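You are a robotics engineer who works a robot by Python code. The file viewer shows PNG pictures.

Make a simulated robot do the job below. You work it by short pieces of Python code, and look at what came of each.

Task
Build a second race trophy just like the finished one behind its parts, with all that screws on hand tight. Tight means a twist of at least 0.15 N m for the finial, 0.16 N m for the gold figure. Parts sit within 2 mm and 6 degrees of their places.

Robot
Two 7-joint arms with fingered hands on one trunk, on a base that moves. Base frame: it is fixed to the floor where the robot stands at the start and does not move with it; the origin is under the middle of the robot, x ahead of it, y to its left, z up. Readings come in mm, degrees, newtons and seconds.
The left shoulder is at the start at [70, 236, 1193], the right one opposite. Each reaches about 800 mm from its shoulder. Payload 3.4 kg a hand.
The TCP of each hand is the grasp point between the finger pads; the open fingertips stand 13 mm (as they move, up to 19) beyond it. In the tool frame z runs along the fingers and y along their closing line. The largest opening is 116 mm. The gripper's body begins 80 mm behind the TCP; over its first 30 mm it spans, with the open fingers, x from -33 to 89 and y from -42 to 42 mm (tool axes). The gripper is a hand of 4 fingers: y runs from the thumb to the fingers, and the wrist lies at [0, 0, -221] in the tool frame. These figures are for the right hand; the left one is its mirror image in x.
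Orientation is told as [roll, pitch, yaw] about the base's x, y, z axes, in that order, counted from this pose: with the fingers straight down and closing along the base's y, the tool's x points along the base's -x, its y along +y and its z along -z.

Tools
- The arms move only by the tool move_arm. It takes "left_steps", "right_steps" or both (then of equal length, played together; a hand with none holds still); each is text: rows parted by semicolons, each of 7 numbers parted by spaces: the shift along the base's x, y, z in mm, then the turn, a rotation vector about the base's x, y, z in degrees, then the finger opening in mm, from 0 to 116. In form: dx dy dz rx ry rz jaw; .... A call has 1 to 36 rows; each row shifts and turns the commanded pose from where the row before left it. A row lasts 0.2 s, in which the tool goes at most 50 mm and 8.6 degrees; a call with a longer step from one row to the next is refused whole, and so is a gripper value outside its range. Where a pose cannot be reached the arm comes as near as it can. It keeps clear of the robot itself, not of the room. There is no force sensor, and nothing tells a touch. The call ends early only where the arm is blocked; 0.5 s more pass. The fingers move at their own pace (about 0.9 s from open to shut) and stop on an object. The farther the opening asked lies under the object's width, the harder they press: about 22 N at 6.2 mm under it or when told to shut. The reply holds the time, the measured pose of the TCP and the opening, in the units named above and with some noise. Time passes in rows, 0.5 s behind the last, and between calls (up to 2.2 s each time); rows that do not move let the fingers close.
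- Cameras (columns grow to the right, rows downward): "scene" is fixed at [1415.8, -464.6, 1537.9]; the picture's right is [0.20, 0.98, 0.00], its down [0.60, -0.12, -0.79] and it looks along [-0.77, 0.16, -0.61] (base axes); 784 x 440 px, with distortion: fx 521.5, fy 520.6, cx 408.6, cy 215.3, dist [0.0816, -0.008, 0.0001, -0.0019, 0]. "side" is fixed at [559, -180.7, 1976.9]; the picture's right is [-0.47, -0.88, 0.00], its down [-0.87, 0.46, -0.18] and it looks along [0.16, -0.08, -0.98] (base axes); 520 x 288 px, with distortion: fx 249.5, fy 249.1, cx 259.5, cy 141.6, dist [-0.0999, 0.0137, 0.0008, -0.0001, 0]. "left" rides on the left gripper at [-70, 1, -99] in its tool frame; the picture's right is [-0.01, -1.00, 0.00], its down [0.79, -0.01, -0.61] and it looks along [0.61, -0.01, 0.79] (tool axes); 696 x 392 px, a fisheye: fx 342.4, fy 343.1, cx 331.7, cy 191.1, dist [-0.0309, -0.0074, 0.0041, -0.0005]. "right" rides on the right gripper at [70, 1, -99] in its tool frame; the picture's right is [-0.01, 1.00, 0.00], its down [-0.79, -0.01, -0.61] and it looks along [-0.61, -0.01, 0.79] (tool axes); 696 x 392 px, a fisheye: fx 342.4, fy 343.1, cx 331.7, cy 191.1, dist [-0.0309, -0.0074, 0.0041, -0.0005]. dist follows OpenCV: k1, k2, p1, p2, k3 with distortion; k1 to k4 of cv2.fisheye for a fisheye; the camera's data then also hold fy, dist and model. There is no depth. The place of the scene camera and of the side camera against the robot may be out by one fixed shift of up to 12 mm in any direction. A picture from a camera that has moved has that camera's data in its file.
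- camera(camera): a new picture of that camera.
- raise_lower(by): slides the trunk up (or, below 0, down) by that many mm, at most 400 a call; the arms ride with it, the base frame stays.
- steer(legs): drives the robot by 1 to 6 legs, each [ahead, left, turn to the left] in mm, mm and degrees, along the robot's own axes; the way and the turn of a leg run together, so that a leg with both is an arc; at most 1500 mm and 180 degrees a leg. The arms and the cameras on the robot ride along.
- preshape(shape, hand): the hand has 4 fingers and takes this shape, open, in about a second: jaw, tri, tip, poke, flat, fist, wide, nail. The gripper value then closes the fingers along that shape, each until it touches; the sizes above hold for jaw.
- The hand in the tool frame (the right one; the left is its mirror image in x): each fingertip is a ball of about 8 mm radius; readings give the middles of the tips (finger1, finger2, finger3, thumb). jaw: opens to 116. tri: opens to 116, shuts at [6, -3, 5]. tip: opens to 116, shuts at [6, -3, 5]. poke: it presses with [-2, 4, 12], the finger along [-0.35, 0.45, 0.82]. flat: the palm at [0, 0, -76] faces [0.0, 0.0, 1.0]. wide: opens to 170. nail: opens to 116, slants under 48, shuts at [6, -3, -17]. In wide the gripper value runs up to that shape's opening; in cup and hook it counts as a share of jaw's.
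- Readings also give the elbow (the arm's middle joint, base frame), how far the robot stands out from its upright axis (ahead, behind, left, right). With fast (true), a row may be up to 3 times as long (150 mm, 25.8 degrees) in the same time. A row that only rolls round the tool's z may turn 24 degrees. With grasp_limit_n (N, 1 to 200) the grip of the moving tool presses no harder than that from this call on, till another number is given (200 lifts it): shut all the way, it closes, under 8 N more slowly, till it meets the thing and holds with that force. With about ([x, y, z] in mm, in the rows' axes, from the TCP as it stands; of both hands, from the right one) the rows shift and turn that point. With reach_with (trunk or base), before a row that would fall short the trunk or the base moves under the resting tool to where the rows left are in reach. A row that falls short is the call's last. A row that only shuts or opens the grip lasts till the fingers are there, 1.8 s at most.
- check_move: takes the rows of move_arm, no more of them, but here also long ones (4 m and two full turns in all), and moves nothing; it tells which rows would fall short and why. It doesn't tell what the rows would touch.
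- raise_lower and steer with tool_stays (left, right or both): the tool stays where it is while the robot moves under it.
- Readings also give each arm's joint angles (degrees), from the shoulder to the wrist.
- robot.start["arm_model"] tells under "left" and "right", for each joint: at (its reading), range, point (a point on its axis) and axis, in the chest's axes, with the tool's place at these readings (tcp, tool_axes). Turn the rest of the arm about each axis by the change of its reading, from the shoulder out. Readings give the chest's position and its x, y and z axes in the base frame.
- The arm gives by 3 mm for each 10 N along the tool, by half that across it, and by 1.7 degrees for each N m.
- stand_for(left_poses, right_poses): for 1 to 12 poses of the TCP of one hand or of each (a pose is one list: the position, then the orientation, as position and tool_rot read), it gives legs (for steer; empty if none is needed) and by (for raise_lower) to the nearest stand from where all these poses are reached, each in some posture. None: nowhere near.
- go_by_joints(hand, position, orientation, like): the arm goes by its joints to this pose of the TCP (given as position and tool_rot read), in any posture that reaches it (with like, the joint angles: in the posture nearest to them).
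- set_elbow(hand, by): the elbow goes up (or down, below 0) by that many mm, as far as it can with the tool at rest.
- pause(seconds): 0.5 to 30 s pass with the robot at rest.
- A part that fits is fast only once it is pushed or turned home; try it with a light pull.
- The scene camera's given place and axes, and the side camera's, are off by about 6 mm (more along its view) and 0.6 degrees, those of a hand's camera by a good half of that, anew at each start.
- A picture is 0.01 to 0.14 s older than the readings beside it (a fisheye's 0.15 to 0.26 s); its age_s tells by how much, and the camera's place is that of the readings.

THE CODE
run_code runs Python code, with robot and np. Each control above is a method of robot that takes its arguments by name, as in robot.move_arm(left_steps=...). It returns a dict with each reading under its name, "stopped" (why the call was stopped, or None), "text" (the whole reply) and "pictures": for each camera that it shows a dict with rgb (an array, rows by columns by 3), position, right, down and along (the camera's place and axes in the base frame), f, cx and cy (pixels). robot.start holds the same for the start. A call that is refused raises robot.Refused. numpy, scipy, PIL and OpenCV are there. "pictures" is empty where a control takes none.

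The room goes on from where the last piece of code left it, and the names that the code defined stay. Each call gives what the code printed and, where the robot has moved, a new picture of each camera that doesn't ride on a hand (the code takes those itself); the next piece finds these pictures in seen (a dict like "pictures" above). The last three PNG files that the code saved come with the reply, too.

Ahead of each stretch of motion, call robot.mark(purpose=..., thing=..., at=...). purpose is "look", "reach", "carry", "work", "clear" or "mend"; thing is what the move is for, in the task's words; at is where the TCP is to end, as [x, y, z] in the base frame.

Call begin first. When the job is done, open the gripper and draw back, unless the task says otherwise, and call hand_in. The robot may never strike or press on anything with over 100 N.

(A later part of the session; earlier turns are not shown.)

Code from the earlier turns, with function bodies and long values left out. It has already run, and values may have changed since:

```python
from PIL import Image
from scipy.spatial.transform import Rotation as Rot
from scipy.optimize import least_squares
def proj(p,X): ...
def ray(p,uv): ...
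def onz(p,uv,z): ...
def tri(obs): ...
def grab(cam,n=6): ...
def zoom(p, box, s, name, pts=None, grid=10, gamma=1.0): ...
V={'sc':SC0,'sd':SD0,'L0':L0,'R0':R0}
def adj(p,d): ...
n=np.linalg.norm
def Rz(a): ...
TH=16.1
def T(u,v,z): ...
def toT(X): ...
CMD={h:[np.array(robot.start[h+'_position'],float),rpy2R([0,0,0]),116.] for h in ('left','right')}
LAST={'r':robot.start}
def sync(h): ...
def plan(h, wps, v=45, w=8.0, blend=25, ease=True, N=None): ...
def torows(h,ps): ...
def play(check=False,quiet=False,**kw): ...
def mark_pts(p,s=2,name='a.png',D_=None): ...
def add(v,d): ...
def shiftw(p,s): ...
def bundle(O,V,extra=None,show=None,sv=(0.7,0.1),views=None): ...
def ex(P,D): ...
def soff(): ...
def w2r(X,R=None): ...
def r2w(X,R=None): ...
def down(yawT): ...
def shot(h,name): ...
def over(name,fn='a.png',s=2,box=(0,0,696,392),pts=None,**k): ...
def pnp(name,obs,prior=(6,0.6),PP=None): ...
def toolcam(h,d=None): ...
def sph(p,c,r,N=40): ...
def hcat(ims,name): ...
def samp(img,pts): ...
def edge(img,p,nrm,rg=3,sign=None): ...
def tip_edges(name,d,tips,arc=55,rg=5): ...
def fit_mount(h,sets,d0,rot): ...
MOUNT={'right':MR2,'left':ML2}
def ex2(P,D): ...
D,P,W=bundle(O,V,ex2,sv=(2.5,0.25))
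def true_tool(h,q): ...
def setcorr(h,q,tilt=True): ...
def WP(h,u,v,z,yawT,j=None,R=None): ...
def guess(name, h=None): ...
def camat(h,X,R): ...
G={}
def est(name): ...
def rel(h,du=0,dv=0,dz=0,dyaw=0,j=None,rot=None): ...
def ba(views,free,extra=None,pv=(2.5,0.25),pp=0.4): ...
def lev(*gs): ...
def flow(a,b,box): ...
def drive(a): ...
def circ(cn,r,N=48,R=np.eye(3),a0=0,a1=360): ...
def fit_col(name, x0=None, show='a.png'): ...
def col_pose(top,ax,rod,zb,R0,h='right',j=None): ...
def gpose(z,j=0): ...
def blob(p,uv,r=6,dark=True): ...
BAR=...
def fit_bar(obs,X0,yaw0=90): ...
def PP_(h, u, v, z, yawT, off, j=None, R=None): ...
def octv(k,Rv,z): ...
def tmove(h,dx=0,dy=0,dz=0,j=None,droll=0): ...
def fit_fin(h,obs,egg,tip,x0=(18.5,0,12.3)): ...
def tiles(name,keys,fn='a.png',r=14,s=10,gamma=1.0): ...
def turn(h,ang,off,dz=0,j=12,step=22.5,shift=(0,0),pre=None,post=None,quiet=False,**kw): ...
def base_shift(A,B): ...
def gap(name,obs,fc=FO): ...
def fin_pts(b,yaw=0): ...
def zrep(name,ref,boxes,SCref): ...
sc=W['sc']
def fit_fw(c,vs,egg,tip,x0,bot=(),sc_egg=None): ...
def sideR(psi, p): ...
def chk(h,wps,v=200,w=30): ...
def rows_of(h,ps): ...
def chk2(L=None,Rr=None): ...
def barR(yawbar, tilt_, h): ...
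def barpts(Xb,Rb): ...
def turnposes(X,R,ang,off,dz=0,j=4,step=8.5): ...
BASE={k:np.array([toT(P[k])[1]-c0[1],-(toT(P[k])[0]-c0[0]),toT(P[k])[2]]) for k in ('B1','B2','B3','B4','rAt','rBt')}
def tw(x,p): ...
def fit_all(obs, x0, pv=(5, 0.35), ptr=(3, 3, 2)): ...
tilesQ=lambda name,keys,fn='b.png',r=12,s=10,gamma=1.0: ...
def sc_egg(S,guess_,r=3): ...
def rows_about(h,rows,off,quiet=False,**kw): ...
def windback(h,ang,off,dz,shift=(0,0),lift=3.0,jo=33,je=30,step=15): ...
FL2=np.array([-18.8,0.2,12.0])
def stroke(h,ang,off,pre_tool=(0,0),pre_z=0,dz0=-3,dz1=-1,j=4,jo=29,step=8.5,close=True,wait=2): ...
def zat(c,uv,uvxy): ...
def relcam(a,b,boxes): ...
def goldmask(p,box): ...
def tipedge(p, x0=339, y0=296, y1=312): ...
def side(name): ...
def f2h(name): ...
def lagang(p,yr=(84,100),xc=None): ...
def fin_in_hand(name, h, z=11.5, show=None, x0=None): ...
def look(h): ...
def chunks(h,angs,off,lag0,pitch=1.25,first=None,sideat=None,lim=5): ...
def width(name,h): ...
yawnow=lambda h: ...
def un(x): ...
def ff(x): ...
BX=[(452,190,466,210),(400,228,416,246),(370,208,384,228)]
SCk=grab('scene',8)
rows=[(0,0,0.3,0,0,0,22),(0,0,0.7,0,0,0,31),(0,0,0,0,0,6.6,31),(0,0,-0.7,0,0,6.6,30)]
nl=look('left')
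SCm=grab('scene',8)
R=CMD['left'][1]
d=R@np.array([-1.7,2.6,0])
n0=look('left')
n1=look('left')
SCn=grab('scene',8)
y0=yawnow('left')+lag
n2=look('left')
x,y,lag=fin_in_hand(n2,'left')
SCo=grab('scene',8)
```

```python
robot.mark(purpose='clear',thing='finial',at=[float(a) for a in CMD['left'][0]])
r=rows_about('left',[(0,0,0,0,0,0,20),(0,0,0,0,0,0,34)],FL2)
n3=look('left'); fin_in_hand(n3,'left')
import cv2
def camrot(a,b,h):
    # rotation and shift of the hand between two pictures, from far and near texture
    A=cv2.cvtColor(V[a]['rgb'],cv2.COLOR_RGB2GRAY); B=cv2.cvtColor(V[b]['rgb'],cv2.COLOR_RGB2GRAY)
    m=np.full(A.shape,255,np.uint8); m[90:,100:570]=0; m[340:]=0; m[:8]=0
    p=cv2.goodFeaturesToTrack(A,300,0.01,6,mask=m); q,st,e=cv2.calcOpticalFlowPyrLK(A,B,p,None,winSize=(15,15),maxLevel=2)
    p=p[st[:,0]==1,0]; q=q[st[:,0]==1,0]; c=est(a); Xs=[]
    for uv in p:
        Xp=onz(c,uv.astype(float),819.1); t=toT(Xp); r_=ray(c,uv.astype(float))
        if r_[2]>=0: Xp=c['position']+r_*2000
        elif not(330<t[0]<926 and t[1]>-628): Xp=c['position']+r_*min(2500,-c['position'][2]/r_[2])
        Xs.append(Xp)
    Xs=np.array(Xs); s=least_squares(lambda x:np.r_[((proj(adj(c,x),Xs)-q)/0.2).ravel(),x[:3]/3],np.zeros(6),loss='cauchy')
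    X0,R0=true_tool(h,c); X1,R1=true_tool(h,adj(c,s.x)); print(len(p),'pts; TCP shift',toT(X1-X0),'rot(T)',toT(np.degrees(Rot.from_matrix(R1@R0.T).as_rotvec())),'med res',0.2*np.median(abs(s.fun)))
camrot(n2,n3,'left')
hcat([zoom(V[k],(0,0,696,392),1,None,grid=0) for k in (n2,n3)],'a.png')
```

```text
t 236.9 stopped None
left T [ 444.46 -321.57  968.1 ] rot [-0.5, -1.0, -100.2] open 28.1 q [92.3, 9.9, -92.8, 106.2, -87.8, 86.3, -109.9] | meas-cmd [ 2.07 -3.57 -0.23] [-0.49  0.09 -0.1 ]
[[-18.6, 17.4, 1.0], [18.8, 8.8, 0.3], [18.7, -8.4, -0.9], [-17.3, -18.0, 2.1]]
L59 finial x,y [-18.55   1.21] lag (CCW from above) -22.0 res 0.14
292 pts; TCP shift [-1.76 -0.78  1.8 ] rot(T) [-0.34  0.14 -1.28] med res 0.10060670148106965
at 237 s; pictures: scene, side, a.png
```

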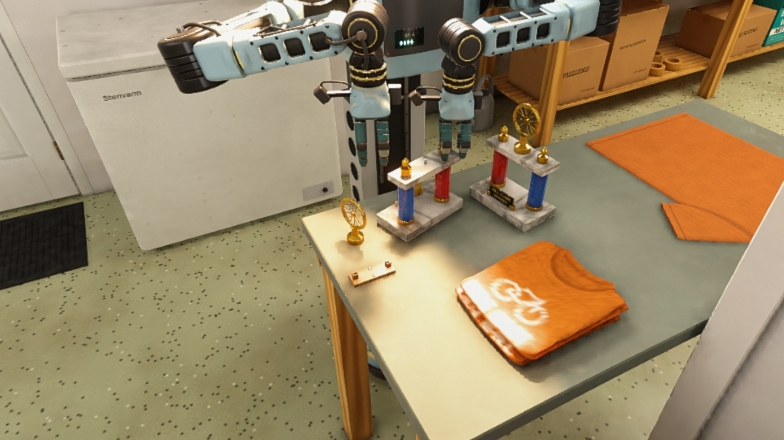

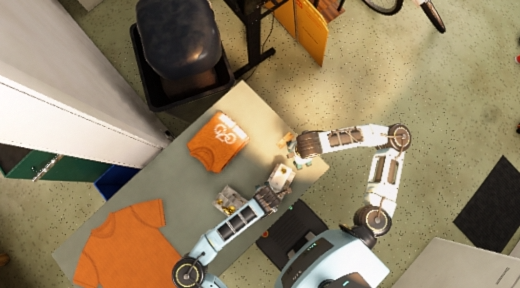

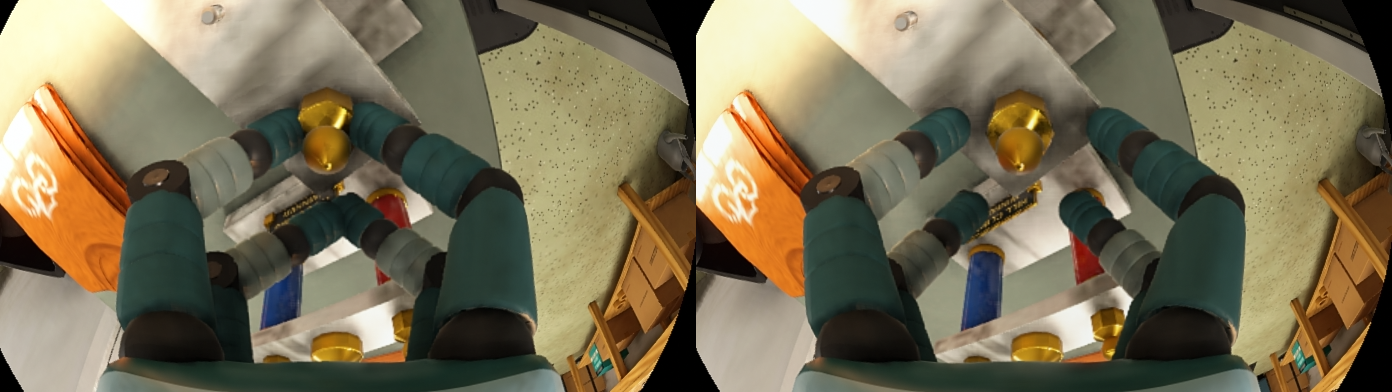

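```python
SCp=grab('scene',10); nr=look('right')
zoom(SCp,(365,130,470,250),10,'a.png',grid=5)
hcat([zoom(V[nr],bx,8,None,grid=5,gamma=1.5) for bx in [(385,45,415,75),(310,105,340,135),(322,175,352,210),(368,140,398,170),(322,262,352,292)]],'b.png')
hcat([zoom(V[nr],bx,8,None,grid=5,gamma=1.5) for bx in [(205,25,255,55),(362,175,412,215),(15,122,45,152)]],'c.png')
```

```text
at 237 s; pictures: a.png, b.png, c.png
```

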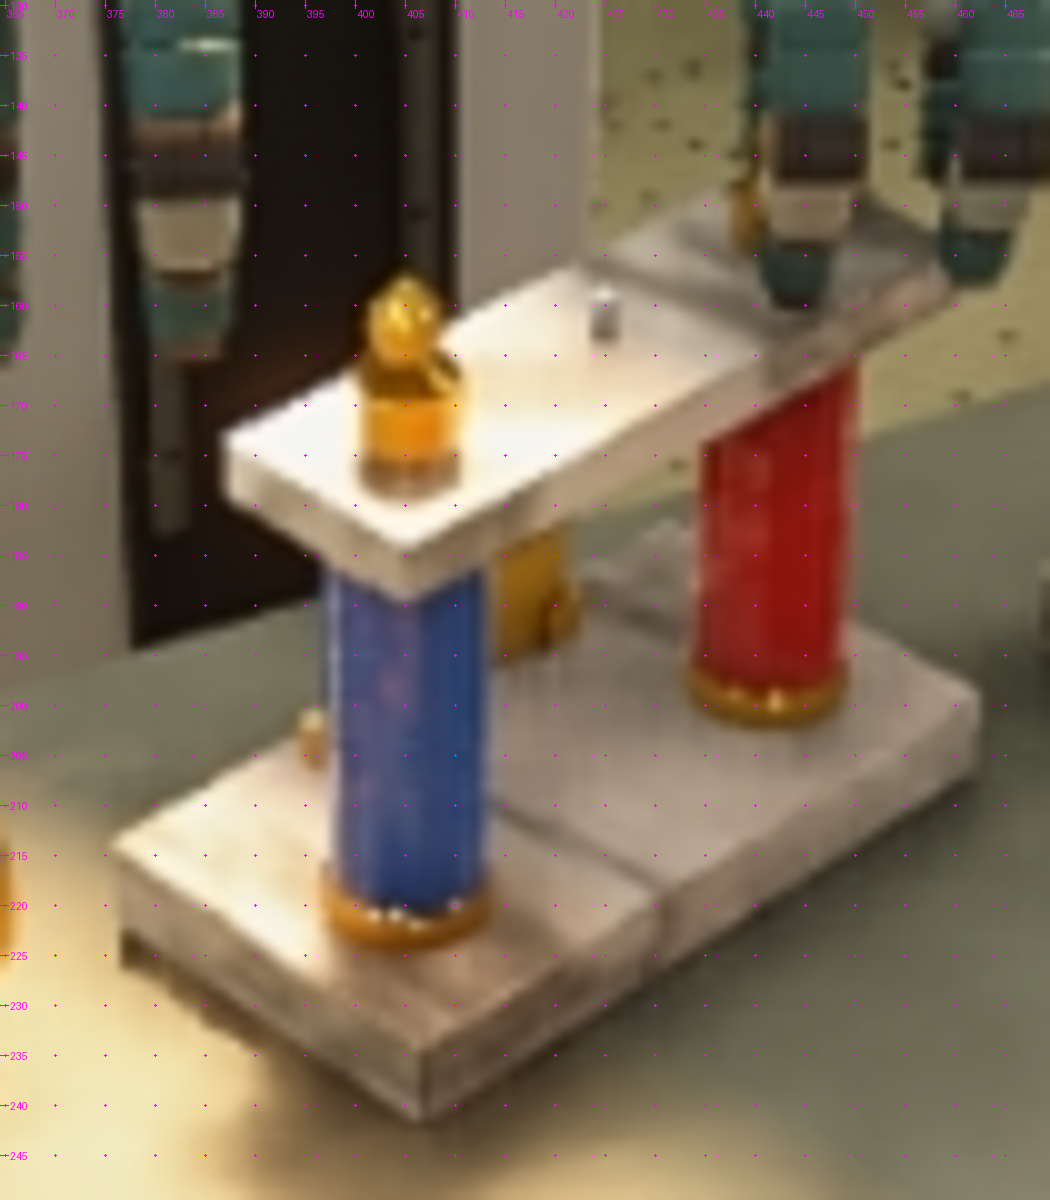

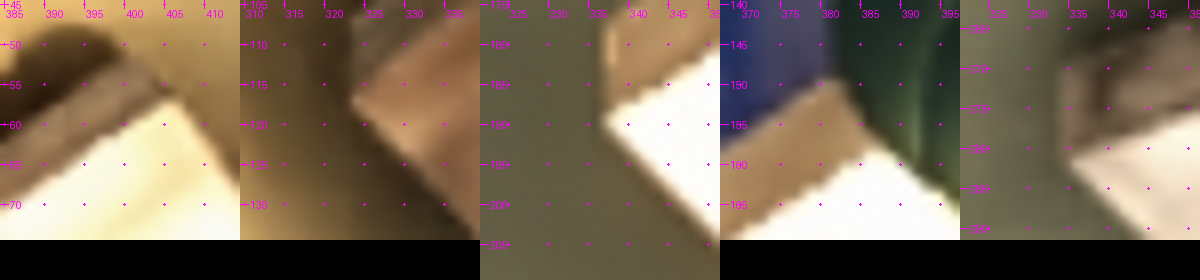

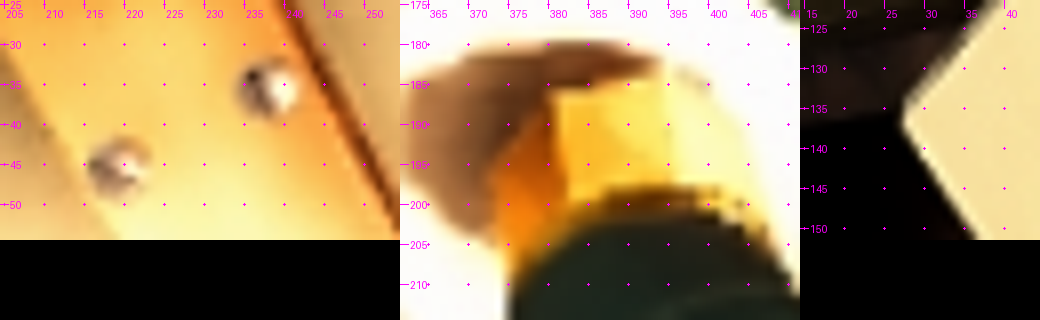

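```python
print(nr, CMD['left'][2],CMD['right'][2])
obs={'sc':{'B1':(375.3,214),'B4':(407,233.7),'B3':(462.5,199),'c--':(405,184.3),'c-+':(386.7,173.3),'st':(425,158.5)},
 nr:{'B1':(401,56.5),'B4':(323.3,117),'c--':(336.7,189.7),'b-+':(381.5,149),'c-+':(386.5,157.5),'M2':(335.3,281.7),'scr':(238,35.5),'scr2':(219.2,45.5),'tab2':(27,137)}}
print(BASE,BAR)
xt,Q=fit_all(obs,np.array([451,-389,108.]),ptr=(5,5,4))
over(nr,'a.png',s=2,pts=list(Q.values())+list(P.values()))
zoom(SCp,(340,120,520,260),6,'b.png',pts=proj(sc,list(Q.values())))
```

```text
R57 34 34.0
{'B1': array([-86.31,  59.88, 842.41]), 'B2': array([ 86.46,  59.23, 842.71]), 'B3': array([ 86.43, -36.45, 842.7 ]), 'B4': array([-86.05, -35.28, 842.29]), 'rAt': array([ 55.24,  -0.66, 968.  ]), 'rBt': array([-54.37,   0.68, 968.  ])} {'hF': (55, 0, 0), 'hN': (-55, 0, 0), 'st': (0, 0, 10), 'c--': (-80, -26, 0), 'c-+': (-80, 26, 0), 'c++': (80, 26, 0), 'c+-': (80, -26, 0), 'b--': (-80, -26, -14), 'b-+': (-80, 26, -14), 'b+-': (80, -26, -14), 'rA': (55, 0, 11.0), 'b++': (80, 26, -14)}
trophy [ 452.38 -391.21  108.33] bar off [0.81 1.64 3.86] rodA [ 435.64 -338.57  968.  ] rodB [ 468.83 -443.04  968.  ] stud [ 453.19 -389.58  967.3 ]
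sc {'B1': [-0.1, 0.2], 'B4': [0.3, 0.5], 'B3': [-0.8, -0.7], 'c--': [4.6, 1.2], 'c-+': [2.7, 2.4], 'st': [0.3, 0.8]}
R57 {'B1': [1.0, 0.3], 'B4': [-1.6, 0.9], 'c--': [-8.6, 10.1], 'b-+': [3.0, -6.2], 'c-+': [0.7, -3.4], 'M2': [-0.3, -1.4], 'scr': [-0.3, 1.2], 'scr2': [-0.3, 1.3], 'tab2': [0.2, -0.9]}
R57 d [-2.23 -2.42  1.44] TCP [ 477.28 -516.64 1037.45] [-0.34 -0.75 67.63]
at 237 s; pictures: a.png, b.png
```

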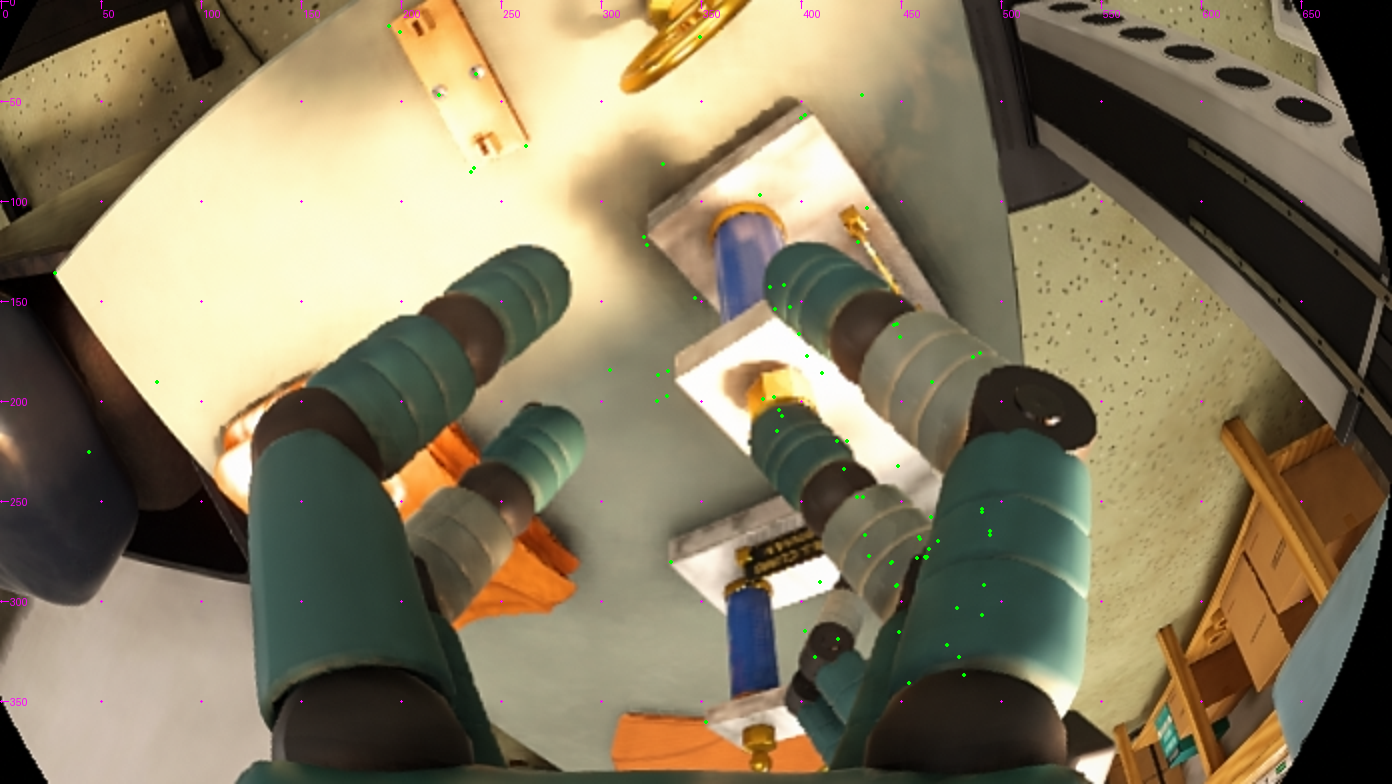

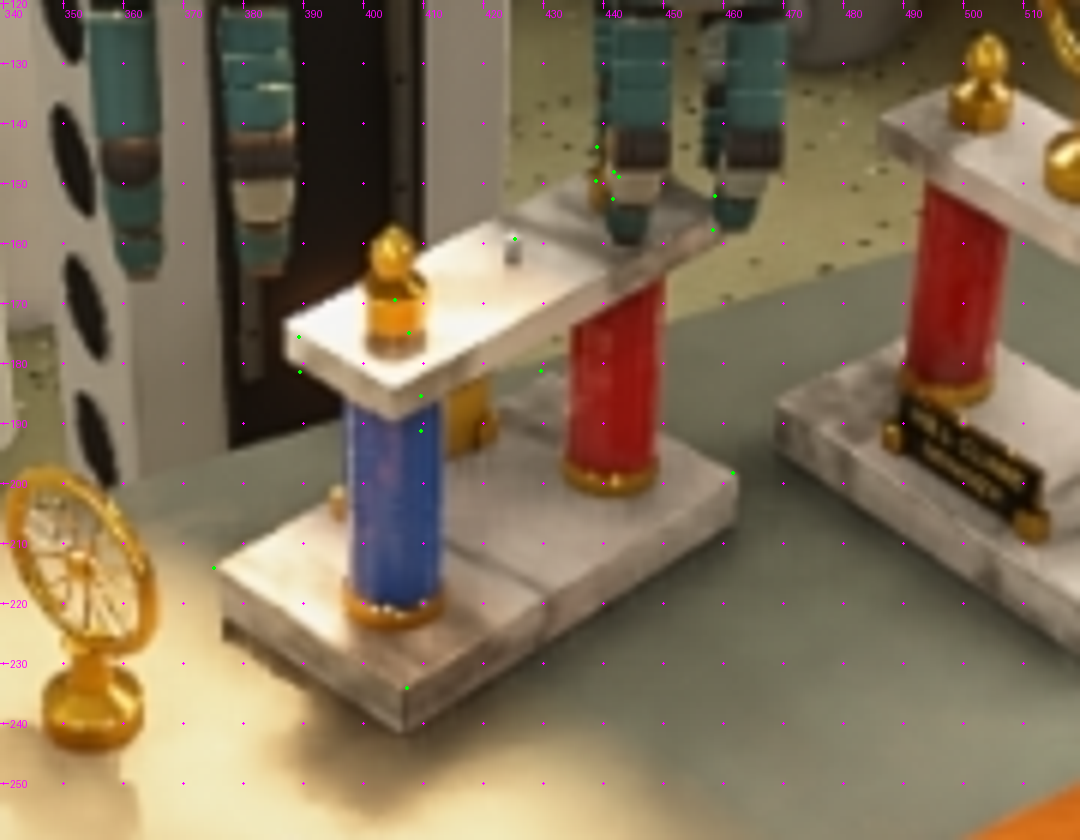

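```python
zoom(V[nr],(320,90,440,220),8,'a.png',gamma=1.6)
obs2={'sc':obs['sc'],nr:{k:v for k,v in obs[nr].items() if k not in('b-+','c-+')}}
G[nr]=guess(nr); W.pop(nr,None)
xt,Q=fit_all(obs2,np.array([451,-389,108.]),ptr=(5,5,4))
over(nr,'b.png',s=8,box=(320,90,440,220),pts=list(Q.values()),grid=10,gamma=1.6)
```

```text
trophy [ 452.32 -390.42  108.02] bar off [-0.97  0.5  -0.33] rodA [ 435.87 -337.68  968.  ] rodB [ 468.49 -442.34  968.  ] stud [ 451.35 -389.93  967.3 ]
sc {'B1': [0.2, -0.1], 'B4': [0.4, 0.3], 'B3': [-0.4, -0.7], 'c--': [0.9, -0.1], 'c-+': [0.5, 0.3], 'st': [-0.3, 0.5]}
R57 {'B1': [2.2, -0.2], 'B4': [-0.7, 0.3], 'c--': [-0.2, -0.4], 'M2': [0.1, -0.3], 'scr': [0.0, 0.4], 'scr2': [-0.0, 0.6], 'tab2': [-0.5, -0.4]}
R57 d [0.72 0.91 3.05] TCP [ 479.48 -514.21 1038.18] [-0.1  -0.1  67.57]
at 237 s; pictures: a.png, b.png
```

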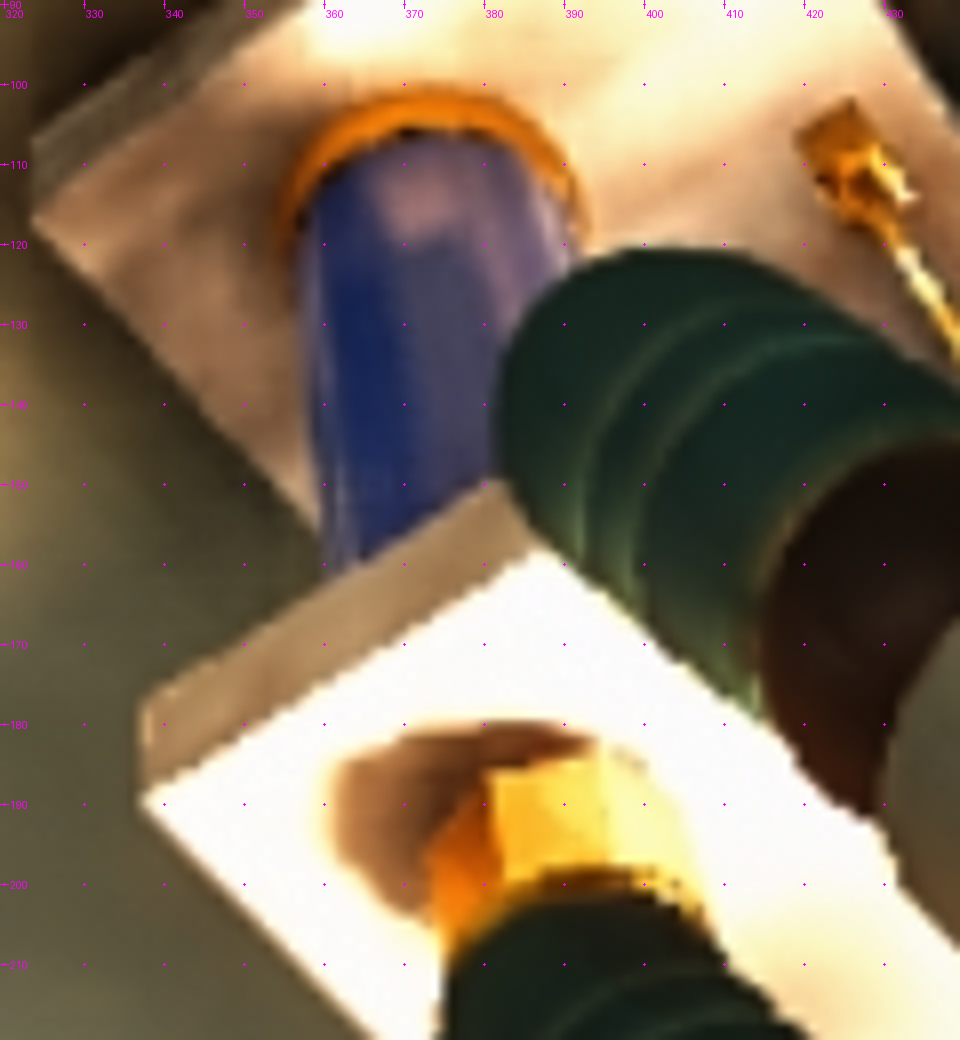

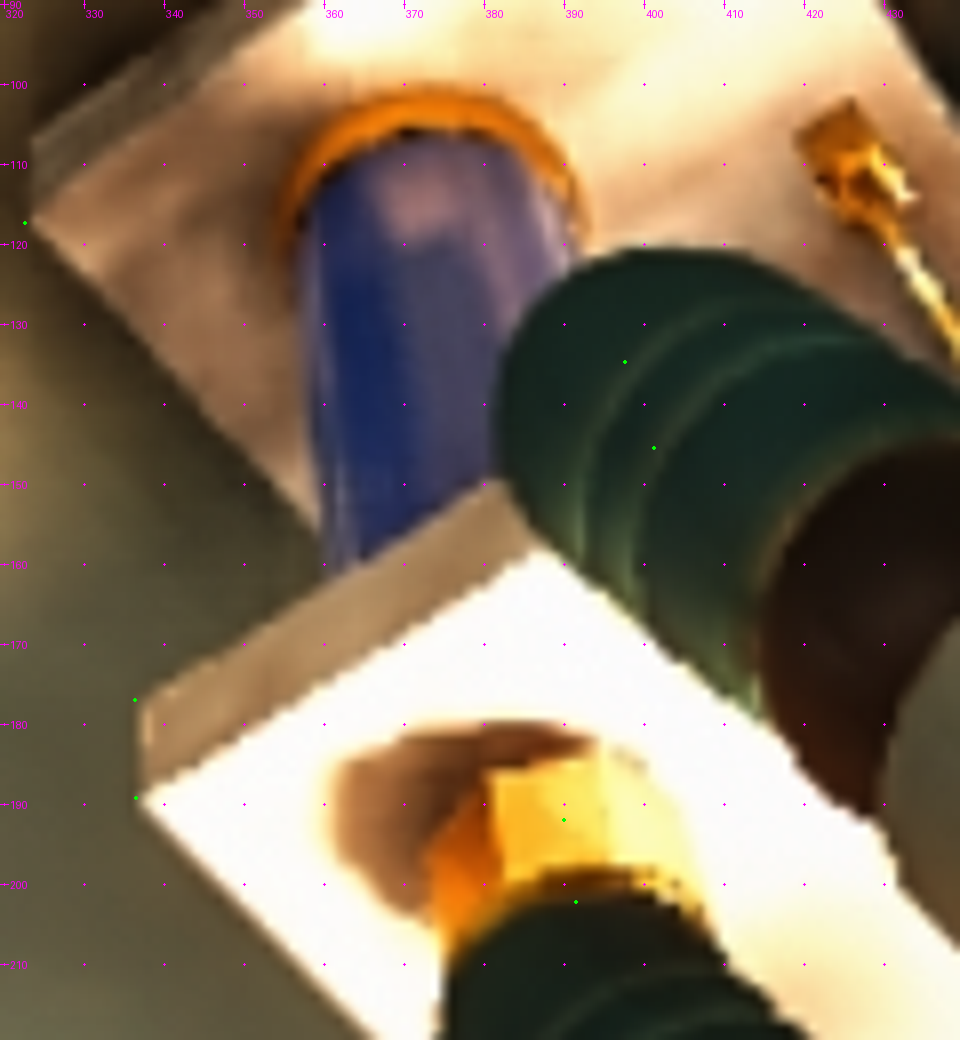

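```python
c=W[nr]
for z in (960.5,961.8,963):
    a=toT(onz(c,np.array([380.3,186]),z)); b=toT(onz(c,np.array([394.3,184]),z)); d=b-a; m=(a+b)/2
    ang=np.degrees(np.arctan2(d[1],d[0])); nn=np.array([-d[1],d[0]])/n(d[:2])
    if nn[1]<0: nn=-nn
    print(z,a,b,n(d),ang,'centre',m[:2]+10.6*nn, 'normal',np.degrees(np.arctan2(nn[1],nn[0])))
print(toT(Q['hN']))
print(tri([(sc,(405,161.5))]+[(c,proj(c,T(468,-442,987))[0])]))
print(toT(onz(sc,np.array([405,161.5]),987)))
print(LAST['r']['text'])
```

```text
960.5 [ 472.27 -452.01  960.5 ] [ 463.25 -450.02  960.5 ] 9.246777736100327 167.54477867583606 centre [ 470.05 -440.66] normal 77.54477867583606
961.8 [ 472.11 -452.99  961.8 ] [ 463.15 -451.01  961.8 ] 9.178961340965927 167.5447786758363 centre [ 469.91 -441.65] normal 77.54477867583631
963 [ 471.95 -453.89  963.  ] [ 463.05 -451.92  963.  ] 9.116361591611174 167.544778675836 centre [ 469.79 -442.56] normal 77.54477867583601
[ 468.07 -442.32  957.3 ]
(array([ 572.29, -295.19,  987.14]), [array([ 0.4, -0.6]), array([-0.1, -0.2])])
[ 469.26 -443.93  987.  ]
clock: 236.9
left_position: [516.2, -185.7, 968.1]
left_tool_rot: [-0.5, -1.0, -100.2]
left_opening: 28.1
left_shape: jaw
left_fingertips: [[-18.6, 17.4, 1.0], [18.8, 8.8, 0.3], [18.7, -8.4, -0.9], [-17.3, -18.0, 2.1]]
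left_joint angles: [92.3, 9.9, -92.8, 106.2, -87.8, 86.3, -109.9]
left_elbow: [433.9, 114.2, 1205.3]
right_position: [602.6, -362.2, 1035.2]
right_tool_rot: [-0.4, -0.1, 83.6]
right_opening: 32.2
right_shape: tri
right_fingertips: [[18.1, 24.8, 5.3], [-18.7, 25.0, 5.0], [-19.1, -25.2, 5.3], [17.2, -25.1, 5.2]]
right_joint angles: [78.4, 68.9, -64.8, 127.9, 95.0, -103.6, -99.1]
right_elbow: [491.9, -638.8, 1181.9]
left joints allow a turn about the tool's z of: [60.0, -280.0]
trunk travel left (down, up): [-700.0, 240.0]
robot x, y, heading: [173.1, -223.4, 15.9]
stands out: [440.0, 263.0, 306.0, 553.0]
chest position: [177.3, -226.2, 1195.9]
chest axes: [[0.962, 0.2731, -0.0022], [-0.2731, 0.962, 0.0013], [0.0025, -0.0007, 1.0]]
at 237 s; pictures: none, as the robot has not moved
```

```python
r=robot.camera(camera='left'); print(r['text']); Image.fromarray(r['pictures']['left']['rgb']).save('a.png')
```

```text
taken
at 237 s; pictures: a.png
```

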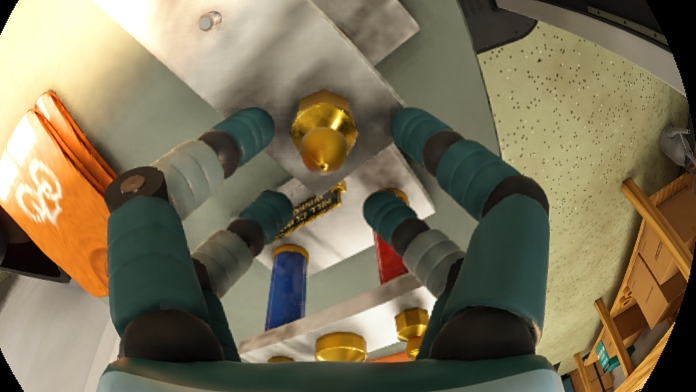

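```python
setcorr('right',W[nr])
offR=(18.7,0,12)
F1=np.array([469.3,-442.3])
Lp=plan('left',[rel('left',dz=45),rel('left',dz=135,du=-8,dv=25),WP('left',420,-110,1108,-116)],v=42)
Rp=plan('right',[PP_('right',F1[0],F1[1],1000,32.5,offR,34)],v=20,w=5,N=len(Lp))
print(len(Lp)); play(left=Lp,right=Rp,check=True)
```

```text
true TCP [ 479.48 -514.21 1038.18] rot(T) [-0.1  -0.1  67.57] cmd-true [-1.71 -1.22  0.4 ] [-0.59 -0.09 -0.  ]
9
9 rows: every row is in reach
left fingertips at the last pose, as now bent (base frame): [[447.0, -11.0, 1107.0], [444.0, 28.0, 1109.0], [428.0, 31.0, 1109.0], [412.0, -4.0, 1106.0]]
right fingertips at the last pose, as now bent (base frame): [[553.0, -279.0, 1004.0], [578.0, -250.0, 1004.0], [616.0, -283.0, 1005.0], [591.0, -311.0, 1005.0]]
at 237 s; pictures: scene, side
```

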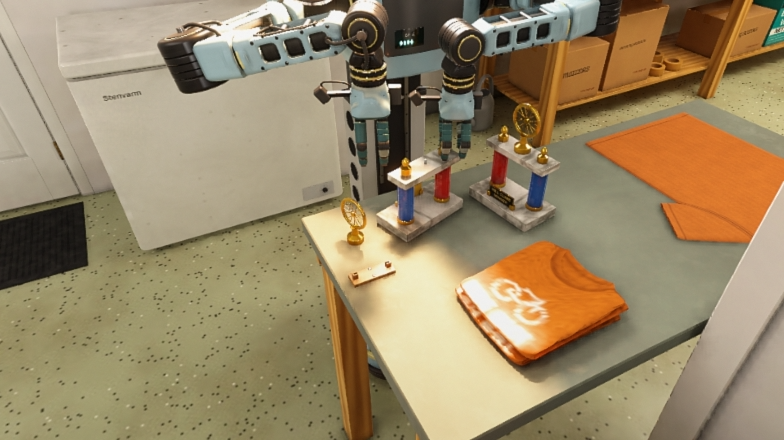

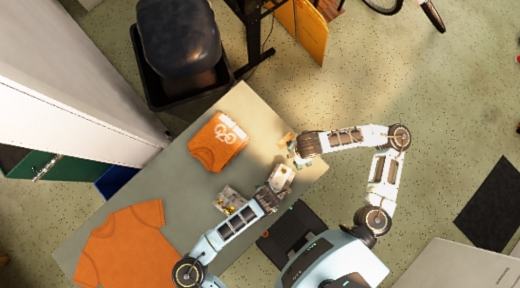

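```python
Rp=[(CMD['right'][0],CMD['right'][1],34)]*3+plan('right',[PP_('right',F1[0],F1[1],1014,32.5,offR,34),PP_('right',F1[0],F1[1],986,32.5,offR,34)],v=22,w=8,blend=6)
print(len(Lp),len(Rp))
robot.mark(purpose='reach',thing='finial',at=[float(a) for a in Rp[-1][0]])
r=play(left=Lp,right=Rp)
print(r['right_fingertips'],r['right joints allow a turn about the tool\'s z of'] if 'right joints allow a turn about the tool\'s z of' in r else [k for k in r])
nm=look('right'); print(nm)
X,R=true_tool('right',est(nm))
pts=[T(F1[0],F1[1],0)+Rz(TH+32.5)@octv(k,11.45,z) for k in range(8) for z in (961.8,)]
over(nm,'a.png',s=2,pts=list(Q.values())+pts)
```

```text
9 10
t 240.3 stopped None
left T [ 419.18 -109.12 1108.6 ] rot [0.4, -0.2, -99.7] open 35.0 q [100.4, 54.3, -70.1, 132.5, -65.9, 105.7, -122.9] | meas-cmd [ 1.6  -1.13 -1.08] [-0.2  -0.04  0.08]
right T [ 484.53 -430.45  995.  ] rot [-0.5, 0.0, 48.7] open 32.2 q [76.4, 52.0, -70.4, 125.7, 87.7, -102.2, -50.9] | meas-cmd [ 1.18  3.02 -3.4 ] [ 0.21 -0.13  0.1 ]
[[18.1, 24.8, 5.3], [-18.7, 25.0, 5.0], [-19.1, -25.2, 5.3], [17.2, -25.1, 5.2]] [220.0, -120.0]
R58
at 240 s; pictures: scene, side, a.png
```

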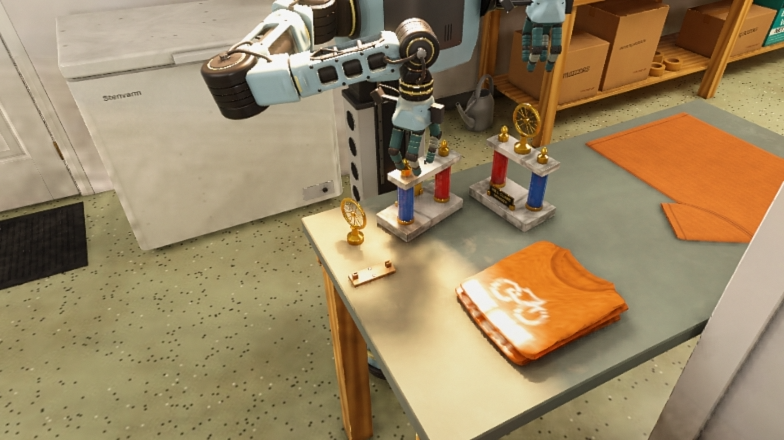

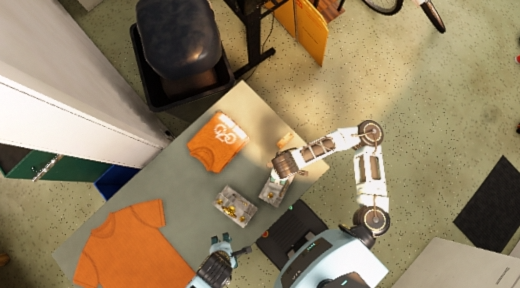

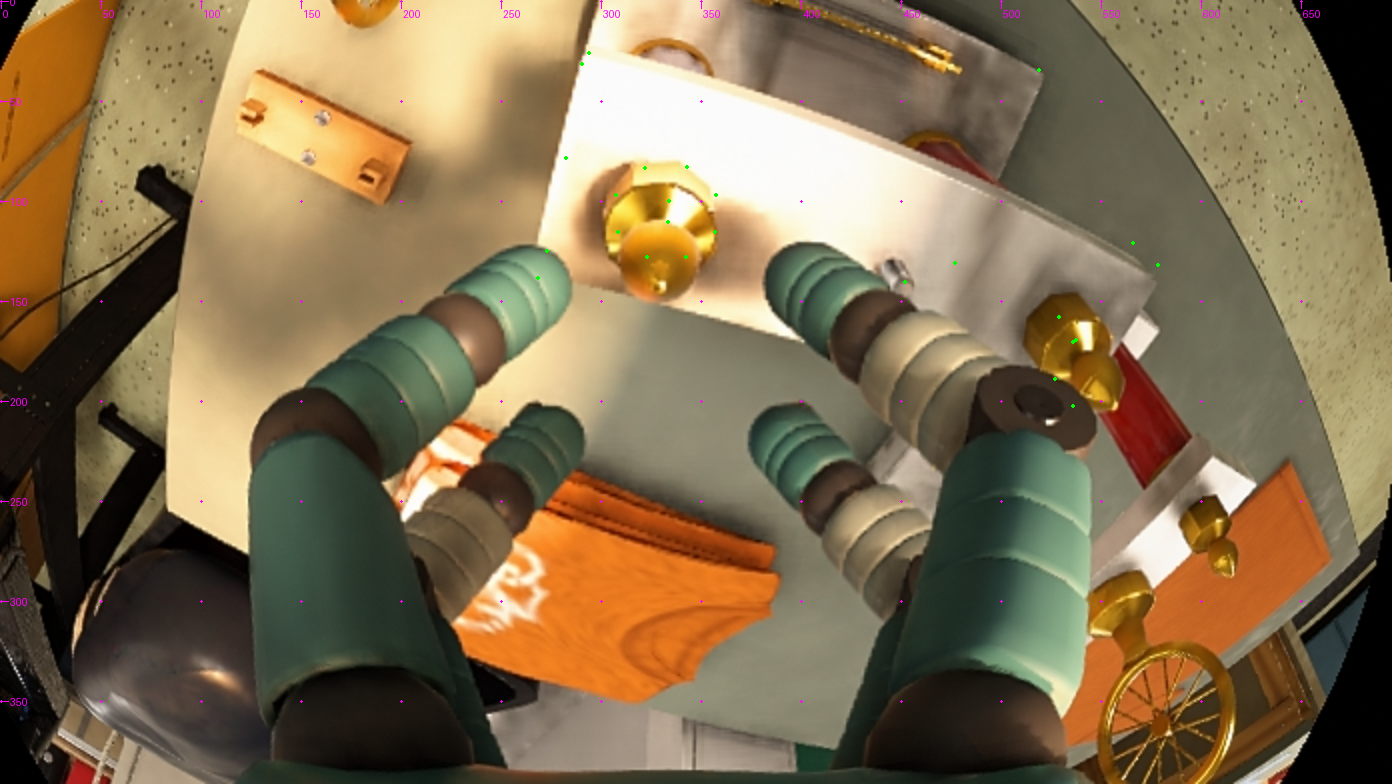

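```python
zoom(V[nm],(270,10,390,165),7,'a.png',gamma=1.8)
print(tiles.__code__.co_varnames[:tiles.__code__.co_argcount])
tilesQ(nm,['c-+','c++','B2','scr','scr2','st','tab2','mhub'],'b.png')
print(list(P.keys()))
```

```text
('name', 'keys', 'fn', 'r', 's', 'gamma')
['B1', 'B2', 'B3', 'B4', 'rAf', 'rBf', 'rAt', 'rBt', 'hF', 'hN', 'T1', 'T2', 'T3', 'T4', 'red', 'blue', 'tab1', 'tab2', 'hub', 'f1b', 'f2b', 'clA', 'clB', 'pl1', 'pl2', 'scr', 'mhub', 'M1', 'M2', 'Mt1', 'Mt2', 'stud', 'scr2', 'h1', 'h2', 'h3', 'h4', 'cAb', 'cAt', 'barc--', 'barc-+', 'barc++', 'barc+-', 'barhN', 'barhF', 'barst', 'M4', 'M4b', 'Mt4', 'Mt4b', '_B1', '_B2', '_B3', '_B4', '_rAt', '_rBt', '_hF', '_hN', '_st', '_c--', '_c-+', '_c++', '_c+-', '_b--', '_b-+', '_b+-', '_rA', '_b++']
at 240 s; pictures: a.png, b.png
```

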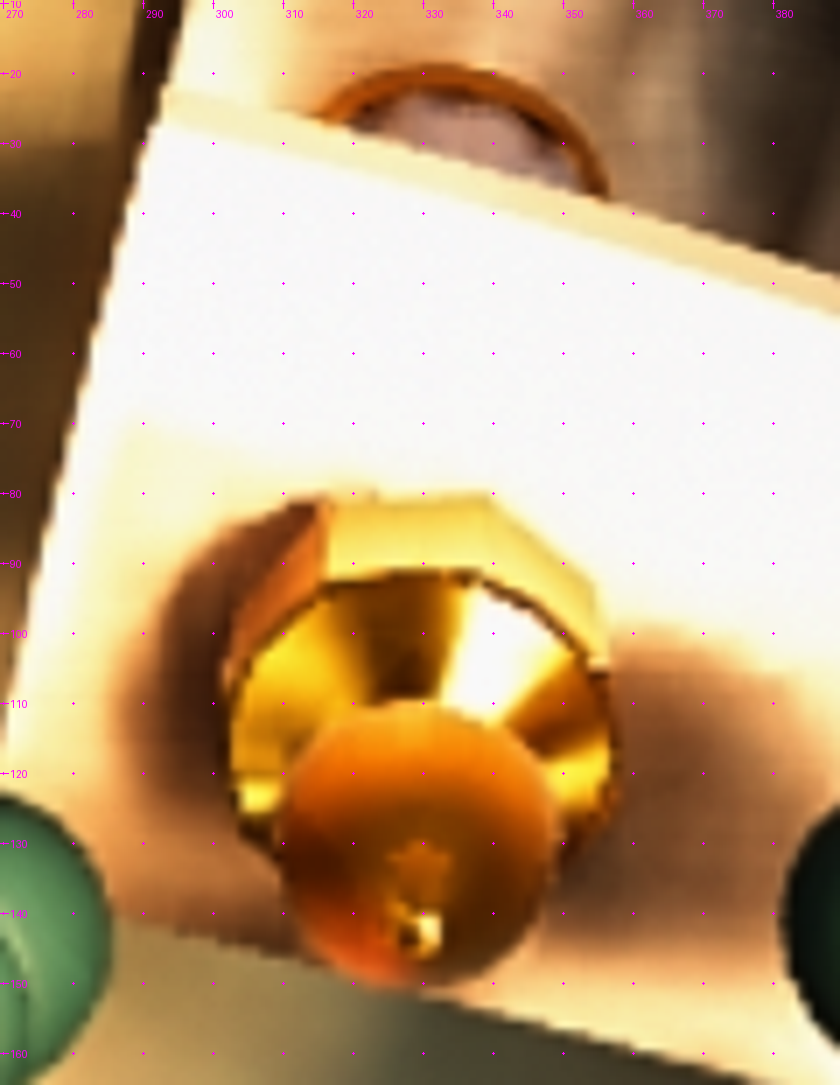

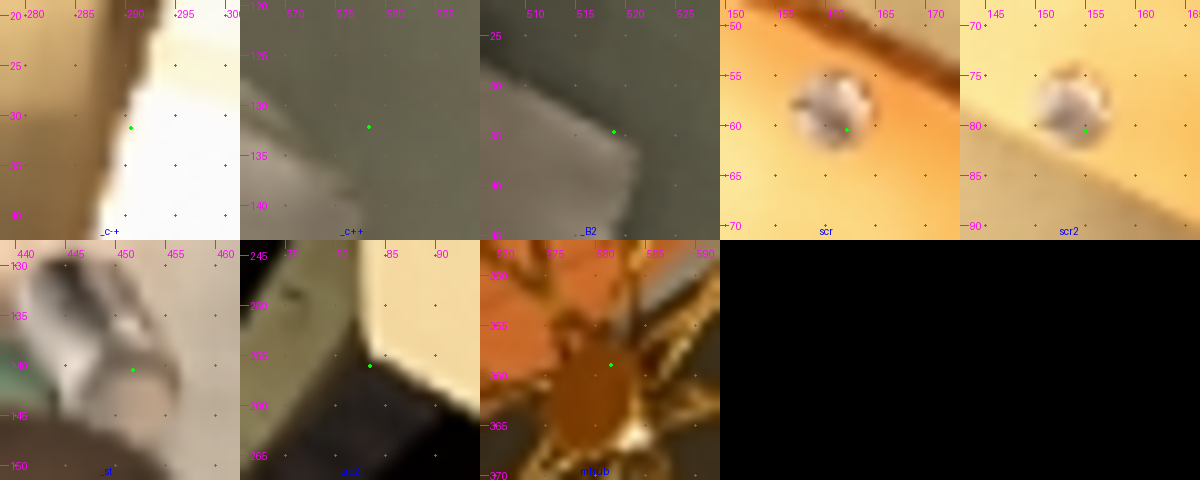

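```python
obs3=dict(obs2); obs3[nm]={'c-+':(292.4,27),'c++':(577.3,140),'B2':(521.3,36.7),'scr':(160.7,58.5),'scr2':(153.7,78.2),'st':(451.6,143.5),'tab2':(83.8,255),'mhub':(580,362.5)}
G[nr]=guess(nr); W.pop(nr,None)
xt,Q=fit_all(obs3,np.array([452,-390,108.]),ptr=(5,5,4))
c=W[nm]; X,R=true_tool('right',c)
for z in (960.5,961.8,963):
    a=onz(c,np.array([316.3,80.3]),z); b=onz(c,np.array([339.2,80]),z); d=toT(b-a); m=toT((a+b)/2)
    nn=np.array([-d[1],d[0]])/n(d[:2]); 
    if nn[0]<0: nn=-nn
    cen=m[:2]+10.6*nn
    print(z,n(d),'centre',cen,'normal',np.degrees(np.arctan2(nn[1],nn[0])),'tool',R.T@(T(cen[0],cen[1],z)-X))
for z in (986,987,988): print('egg',toT(onz(c,np.array([329.3,130.2]),z)))
for z in (996.6,): print('tip',toT(onz(c,np.array([328.8,142]),z)))
print('tri egg',tri([(sc,(405,161.5)),(c,(329.3,130.2))])[1],toT(tri([(sc,(405,161.5)),(c,(329.3,130.2))])[0]))
```

```text
trophy [ 452.59 -389.92  107.49] bar off [-0.33  0.71 -1.55] rodA [ 436.62 -337.03  968.  ] rodB [ 468.29 -441.98  968.  ] stud [ 452.27 -389.21  967.3 ]
sc {'B1': [0.4, -0.3], 'B4': [0.3, 0.2], 'B3': [-0.0, -0.5], 'c--': [0.3, -0.3], 'c-+': [0.5, -0.2], 'st': [0.2, 0.6]}
R57 {'B1': [3.3, 0.0], 'B4': [-0.5, 0.2], 'c--': [0.0, -1.1], 'M2': [0.6, 0.1], 'scr': [-0.6, 0.3], 'scr2': [-0.6, 0.6], 'tab2': [0.1, -0.3]}
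R58 {'c-+': [-0.1, 0.2], 'c++': [0.8, -0.2], 'B2': [-0.6, -0.0], 'scr': [0.4, 0.0], 'scr2': [0.3, 0.5], 'st': [-0.3, 0.2], 'tab2': [-1.8, -0.9], 'mhub': [0.6, -0.3]}
R57 d [  27.64 -110.97   38.43] TCP [ 478.4  -513.39 1036.68] [-0.41 -0.18 67.4 ]
R58 d [-0.03  1.28 -2.  ] TCP [ 485.27 -430.87  996.19] [-0.28 -0.14 32.83]
960.5 9.43101834657258 centre [ 469.42 -443.51] normal 33.2272302798079 tool [20.26 -1.85 35.65]
961.8 9.340343700382 centre [ 469.03 -443.73] normal 33.22723027980807 tool [20.7  -1.83 34.35]
963 9.256644026975225 centre [ 468.67 -443.93] normal 33.227230279807834 tool [21.11 -1.81 33.15]
egg [ 468.79 -442.94  986.  ]
egg [ 468.35 -443.2   987.  ]
egg [ 467.91 -443.47  988.  ]
tip [ 467.9  -443.52  996.6 ]
tri egg [array([ 0.2, -0.1]), array([-0., -0.])] [ 468.54 -443.1   986.56]
at 240 s; pictures: none, as the robot has not moved
```

```python
setcorr('right',W[nm],)
F1=np.array([468.5,-443.0])
Rp=plan('right',[PP_('right',F1[0],F1[1],961.8,33,offR,30)],v=9,w=8)
robot.mark(purpose='reach',thing='finial',at=[float(a) for a in Rp[-1][0]])
r=play(right=Rp)
nm=look('right'); x,y,lag=fin_in_hand(nm,'right'); print(width(nm,'right'))
tc=toolcam('right',MOUNT['right'])
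pts=[np.array([x,y,z])+Rz(-lag)@octv(k,11.45,0) for k in range(8) for z in (11.5,0.5)]
zoom(V[nm],(250,50,420,200),6,'a.png',pts=proj(tc,pts),gamma=1.6)
over(nm,'b.png',s=2,pts=list(Q.values()))
```

```text
true TCP [ 485.27 -430.87  996.19] rot(T) [-0.28 -0.14 32.83] cmd-true [-1.91 -2.6   2.2 ] [-0.43  0.18 -0.34]
t 242.4 stopped None
right T [ 481.64 -432.53  973.1 ] rot [-0.2, 0.3, 48.7] open 29.9 q [73.6, 53.1, -72.0, 126.0, 84.7, -99.7, -51.9] | meas-cmd [-0.63  2.89 -2.9 ] [ 0.1  -0.01 -0.06]
R59 finial x,y [18.34 -1.3 ] lag (CCW from above) 5.7 res 0.27
5177.759764121723
at 242 s; pictures: scene, side, a.png, b.png
```

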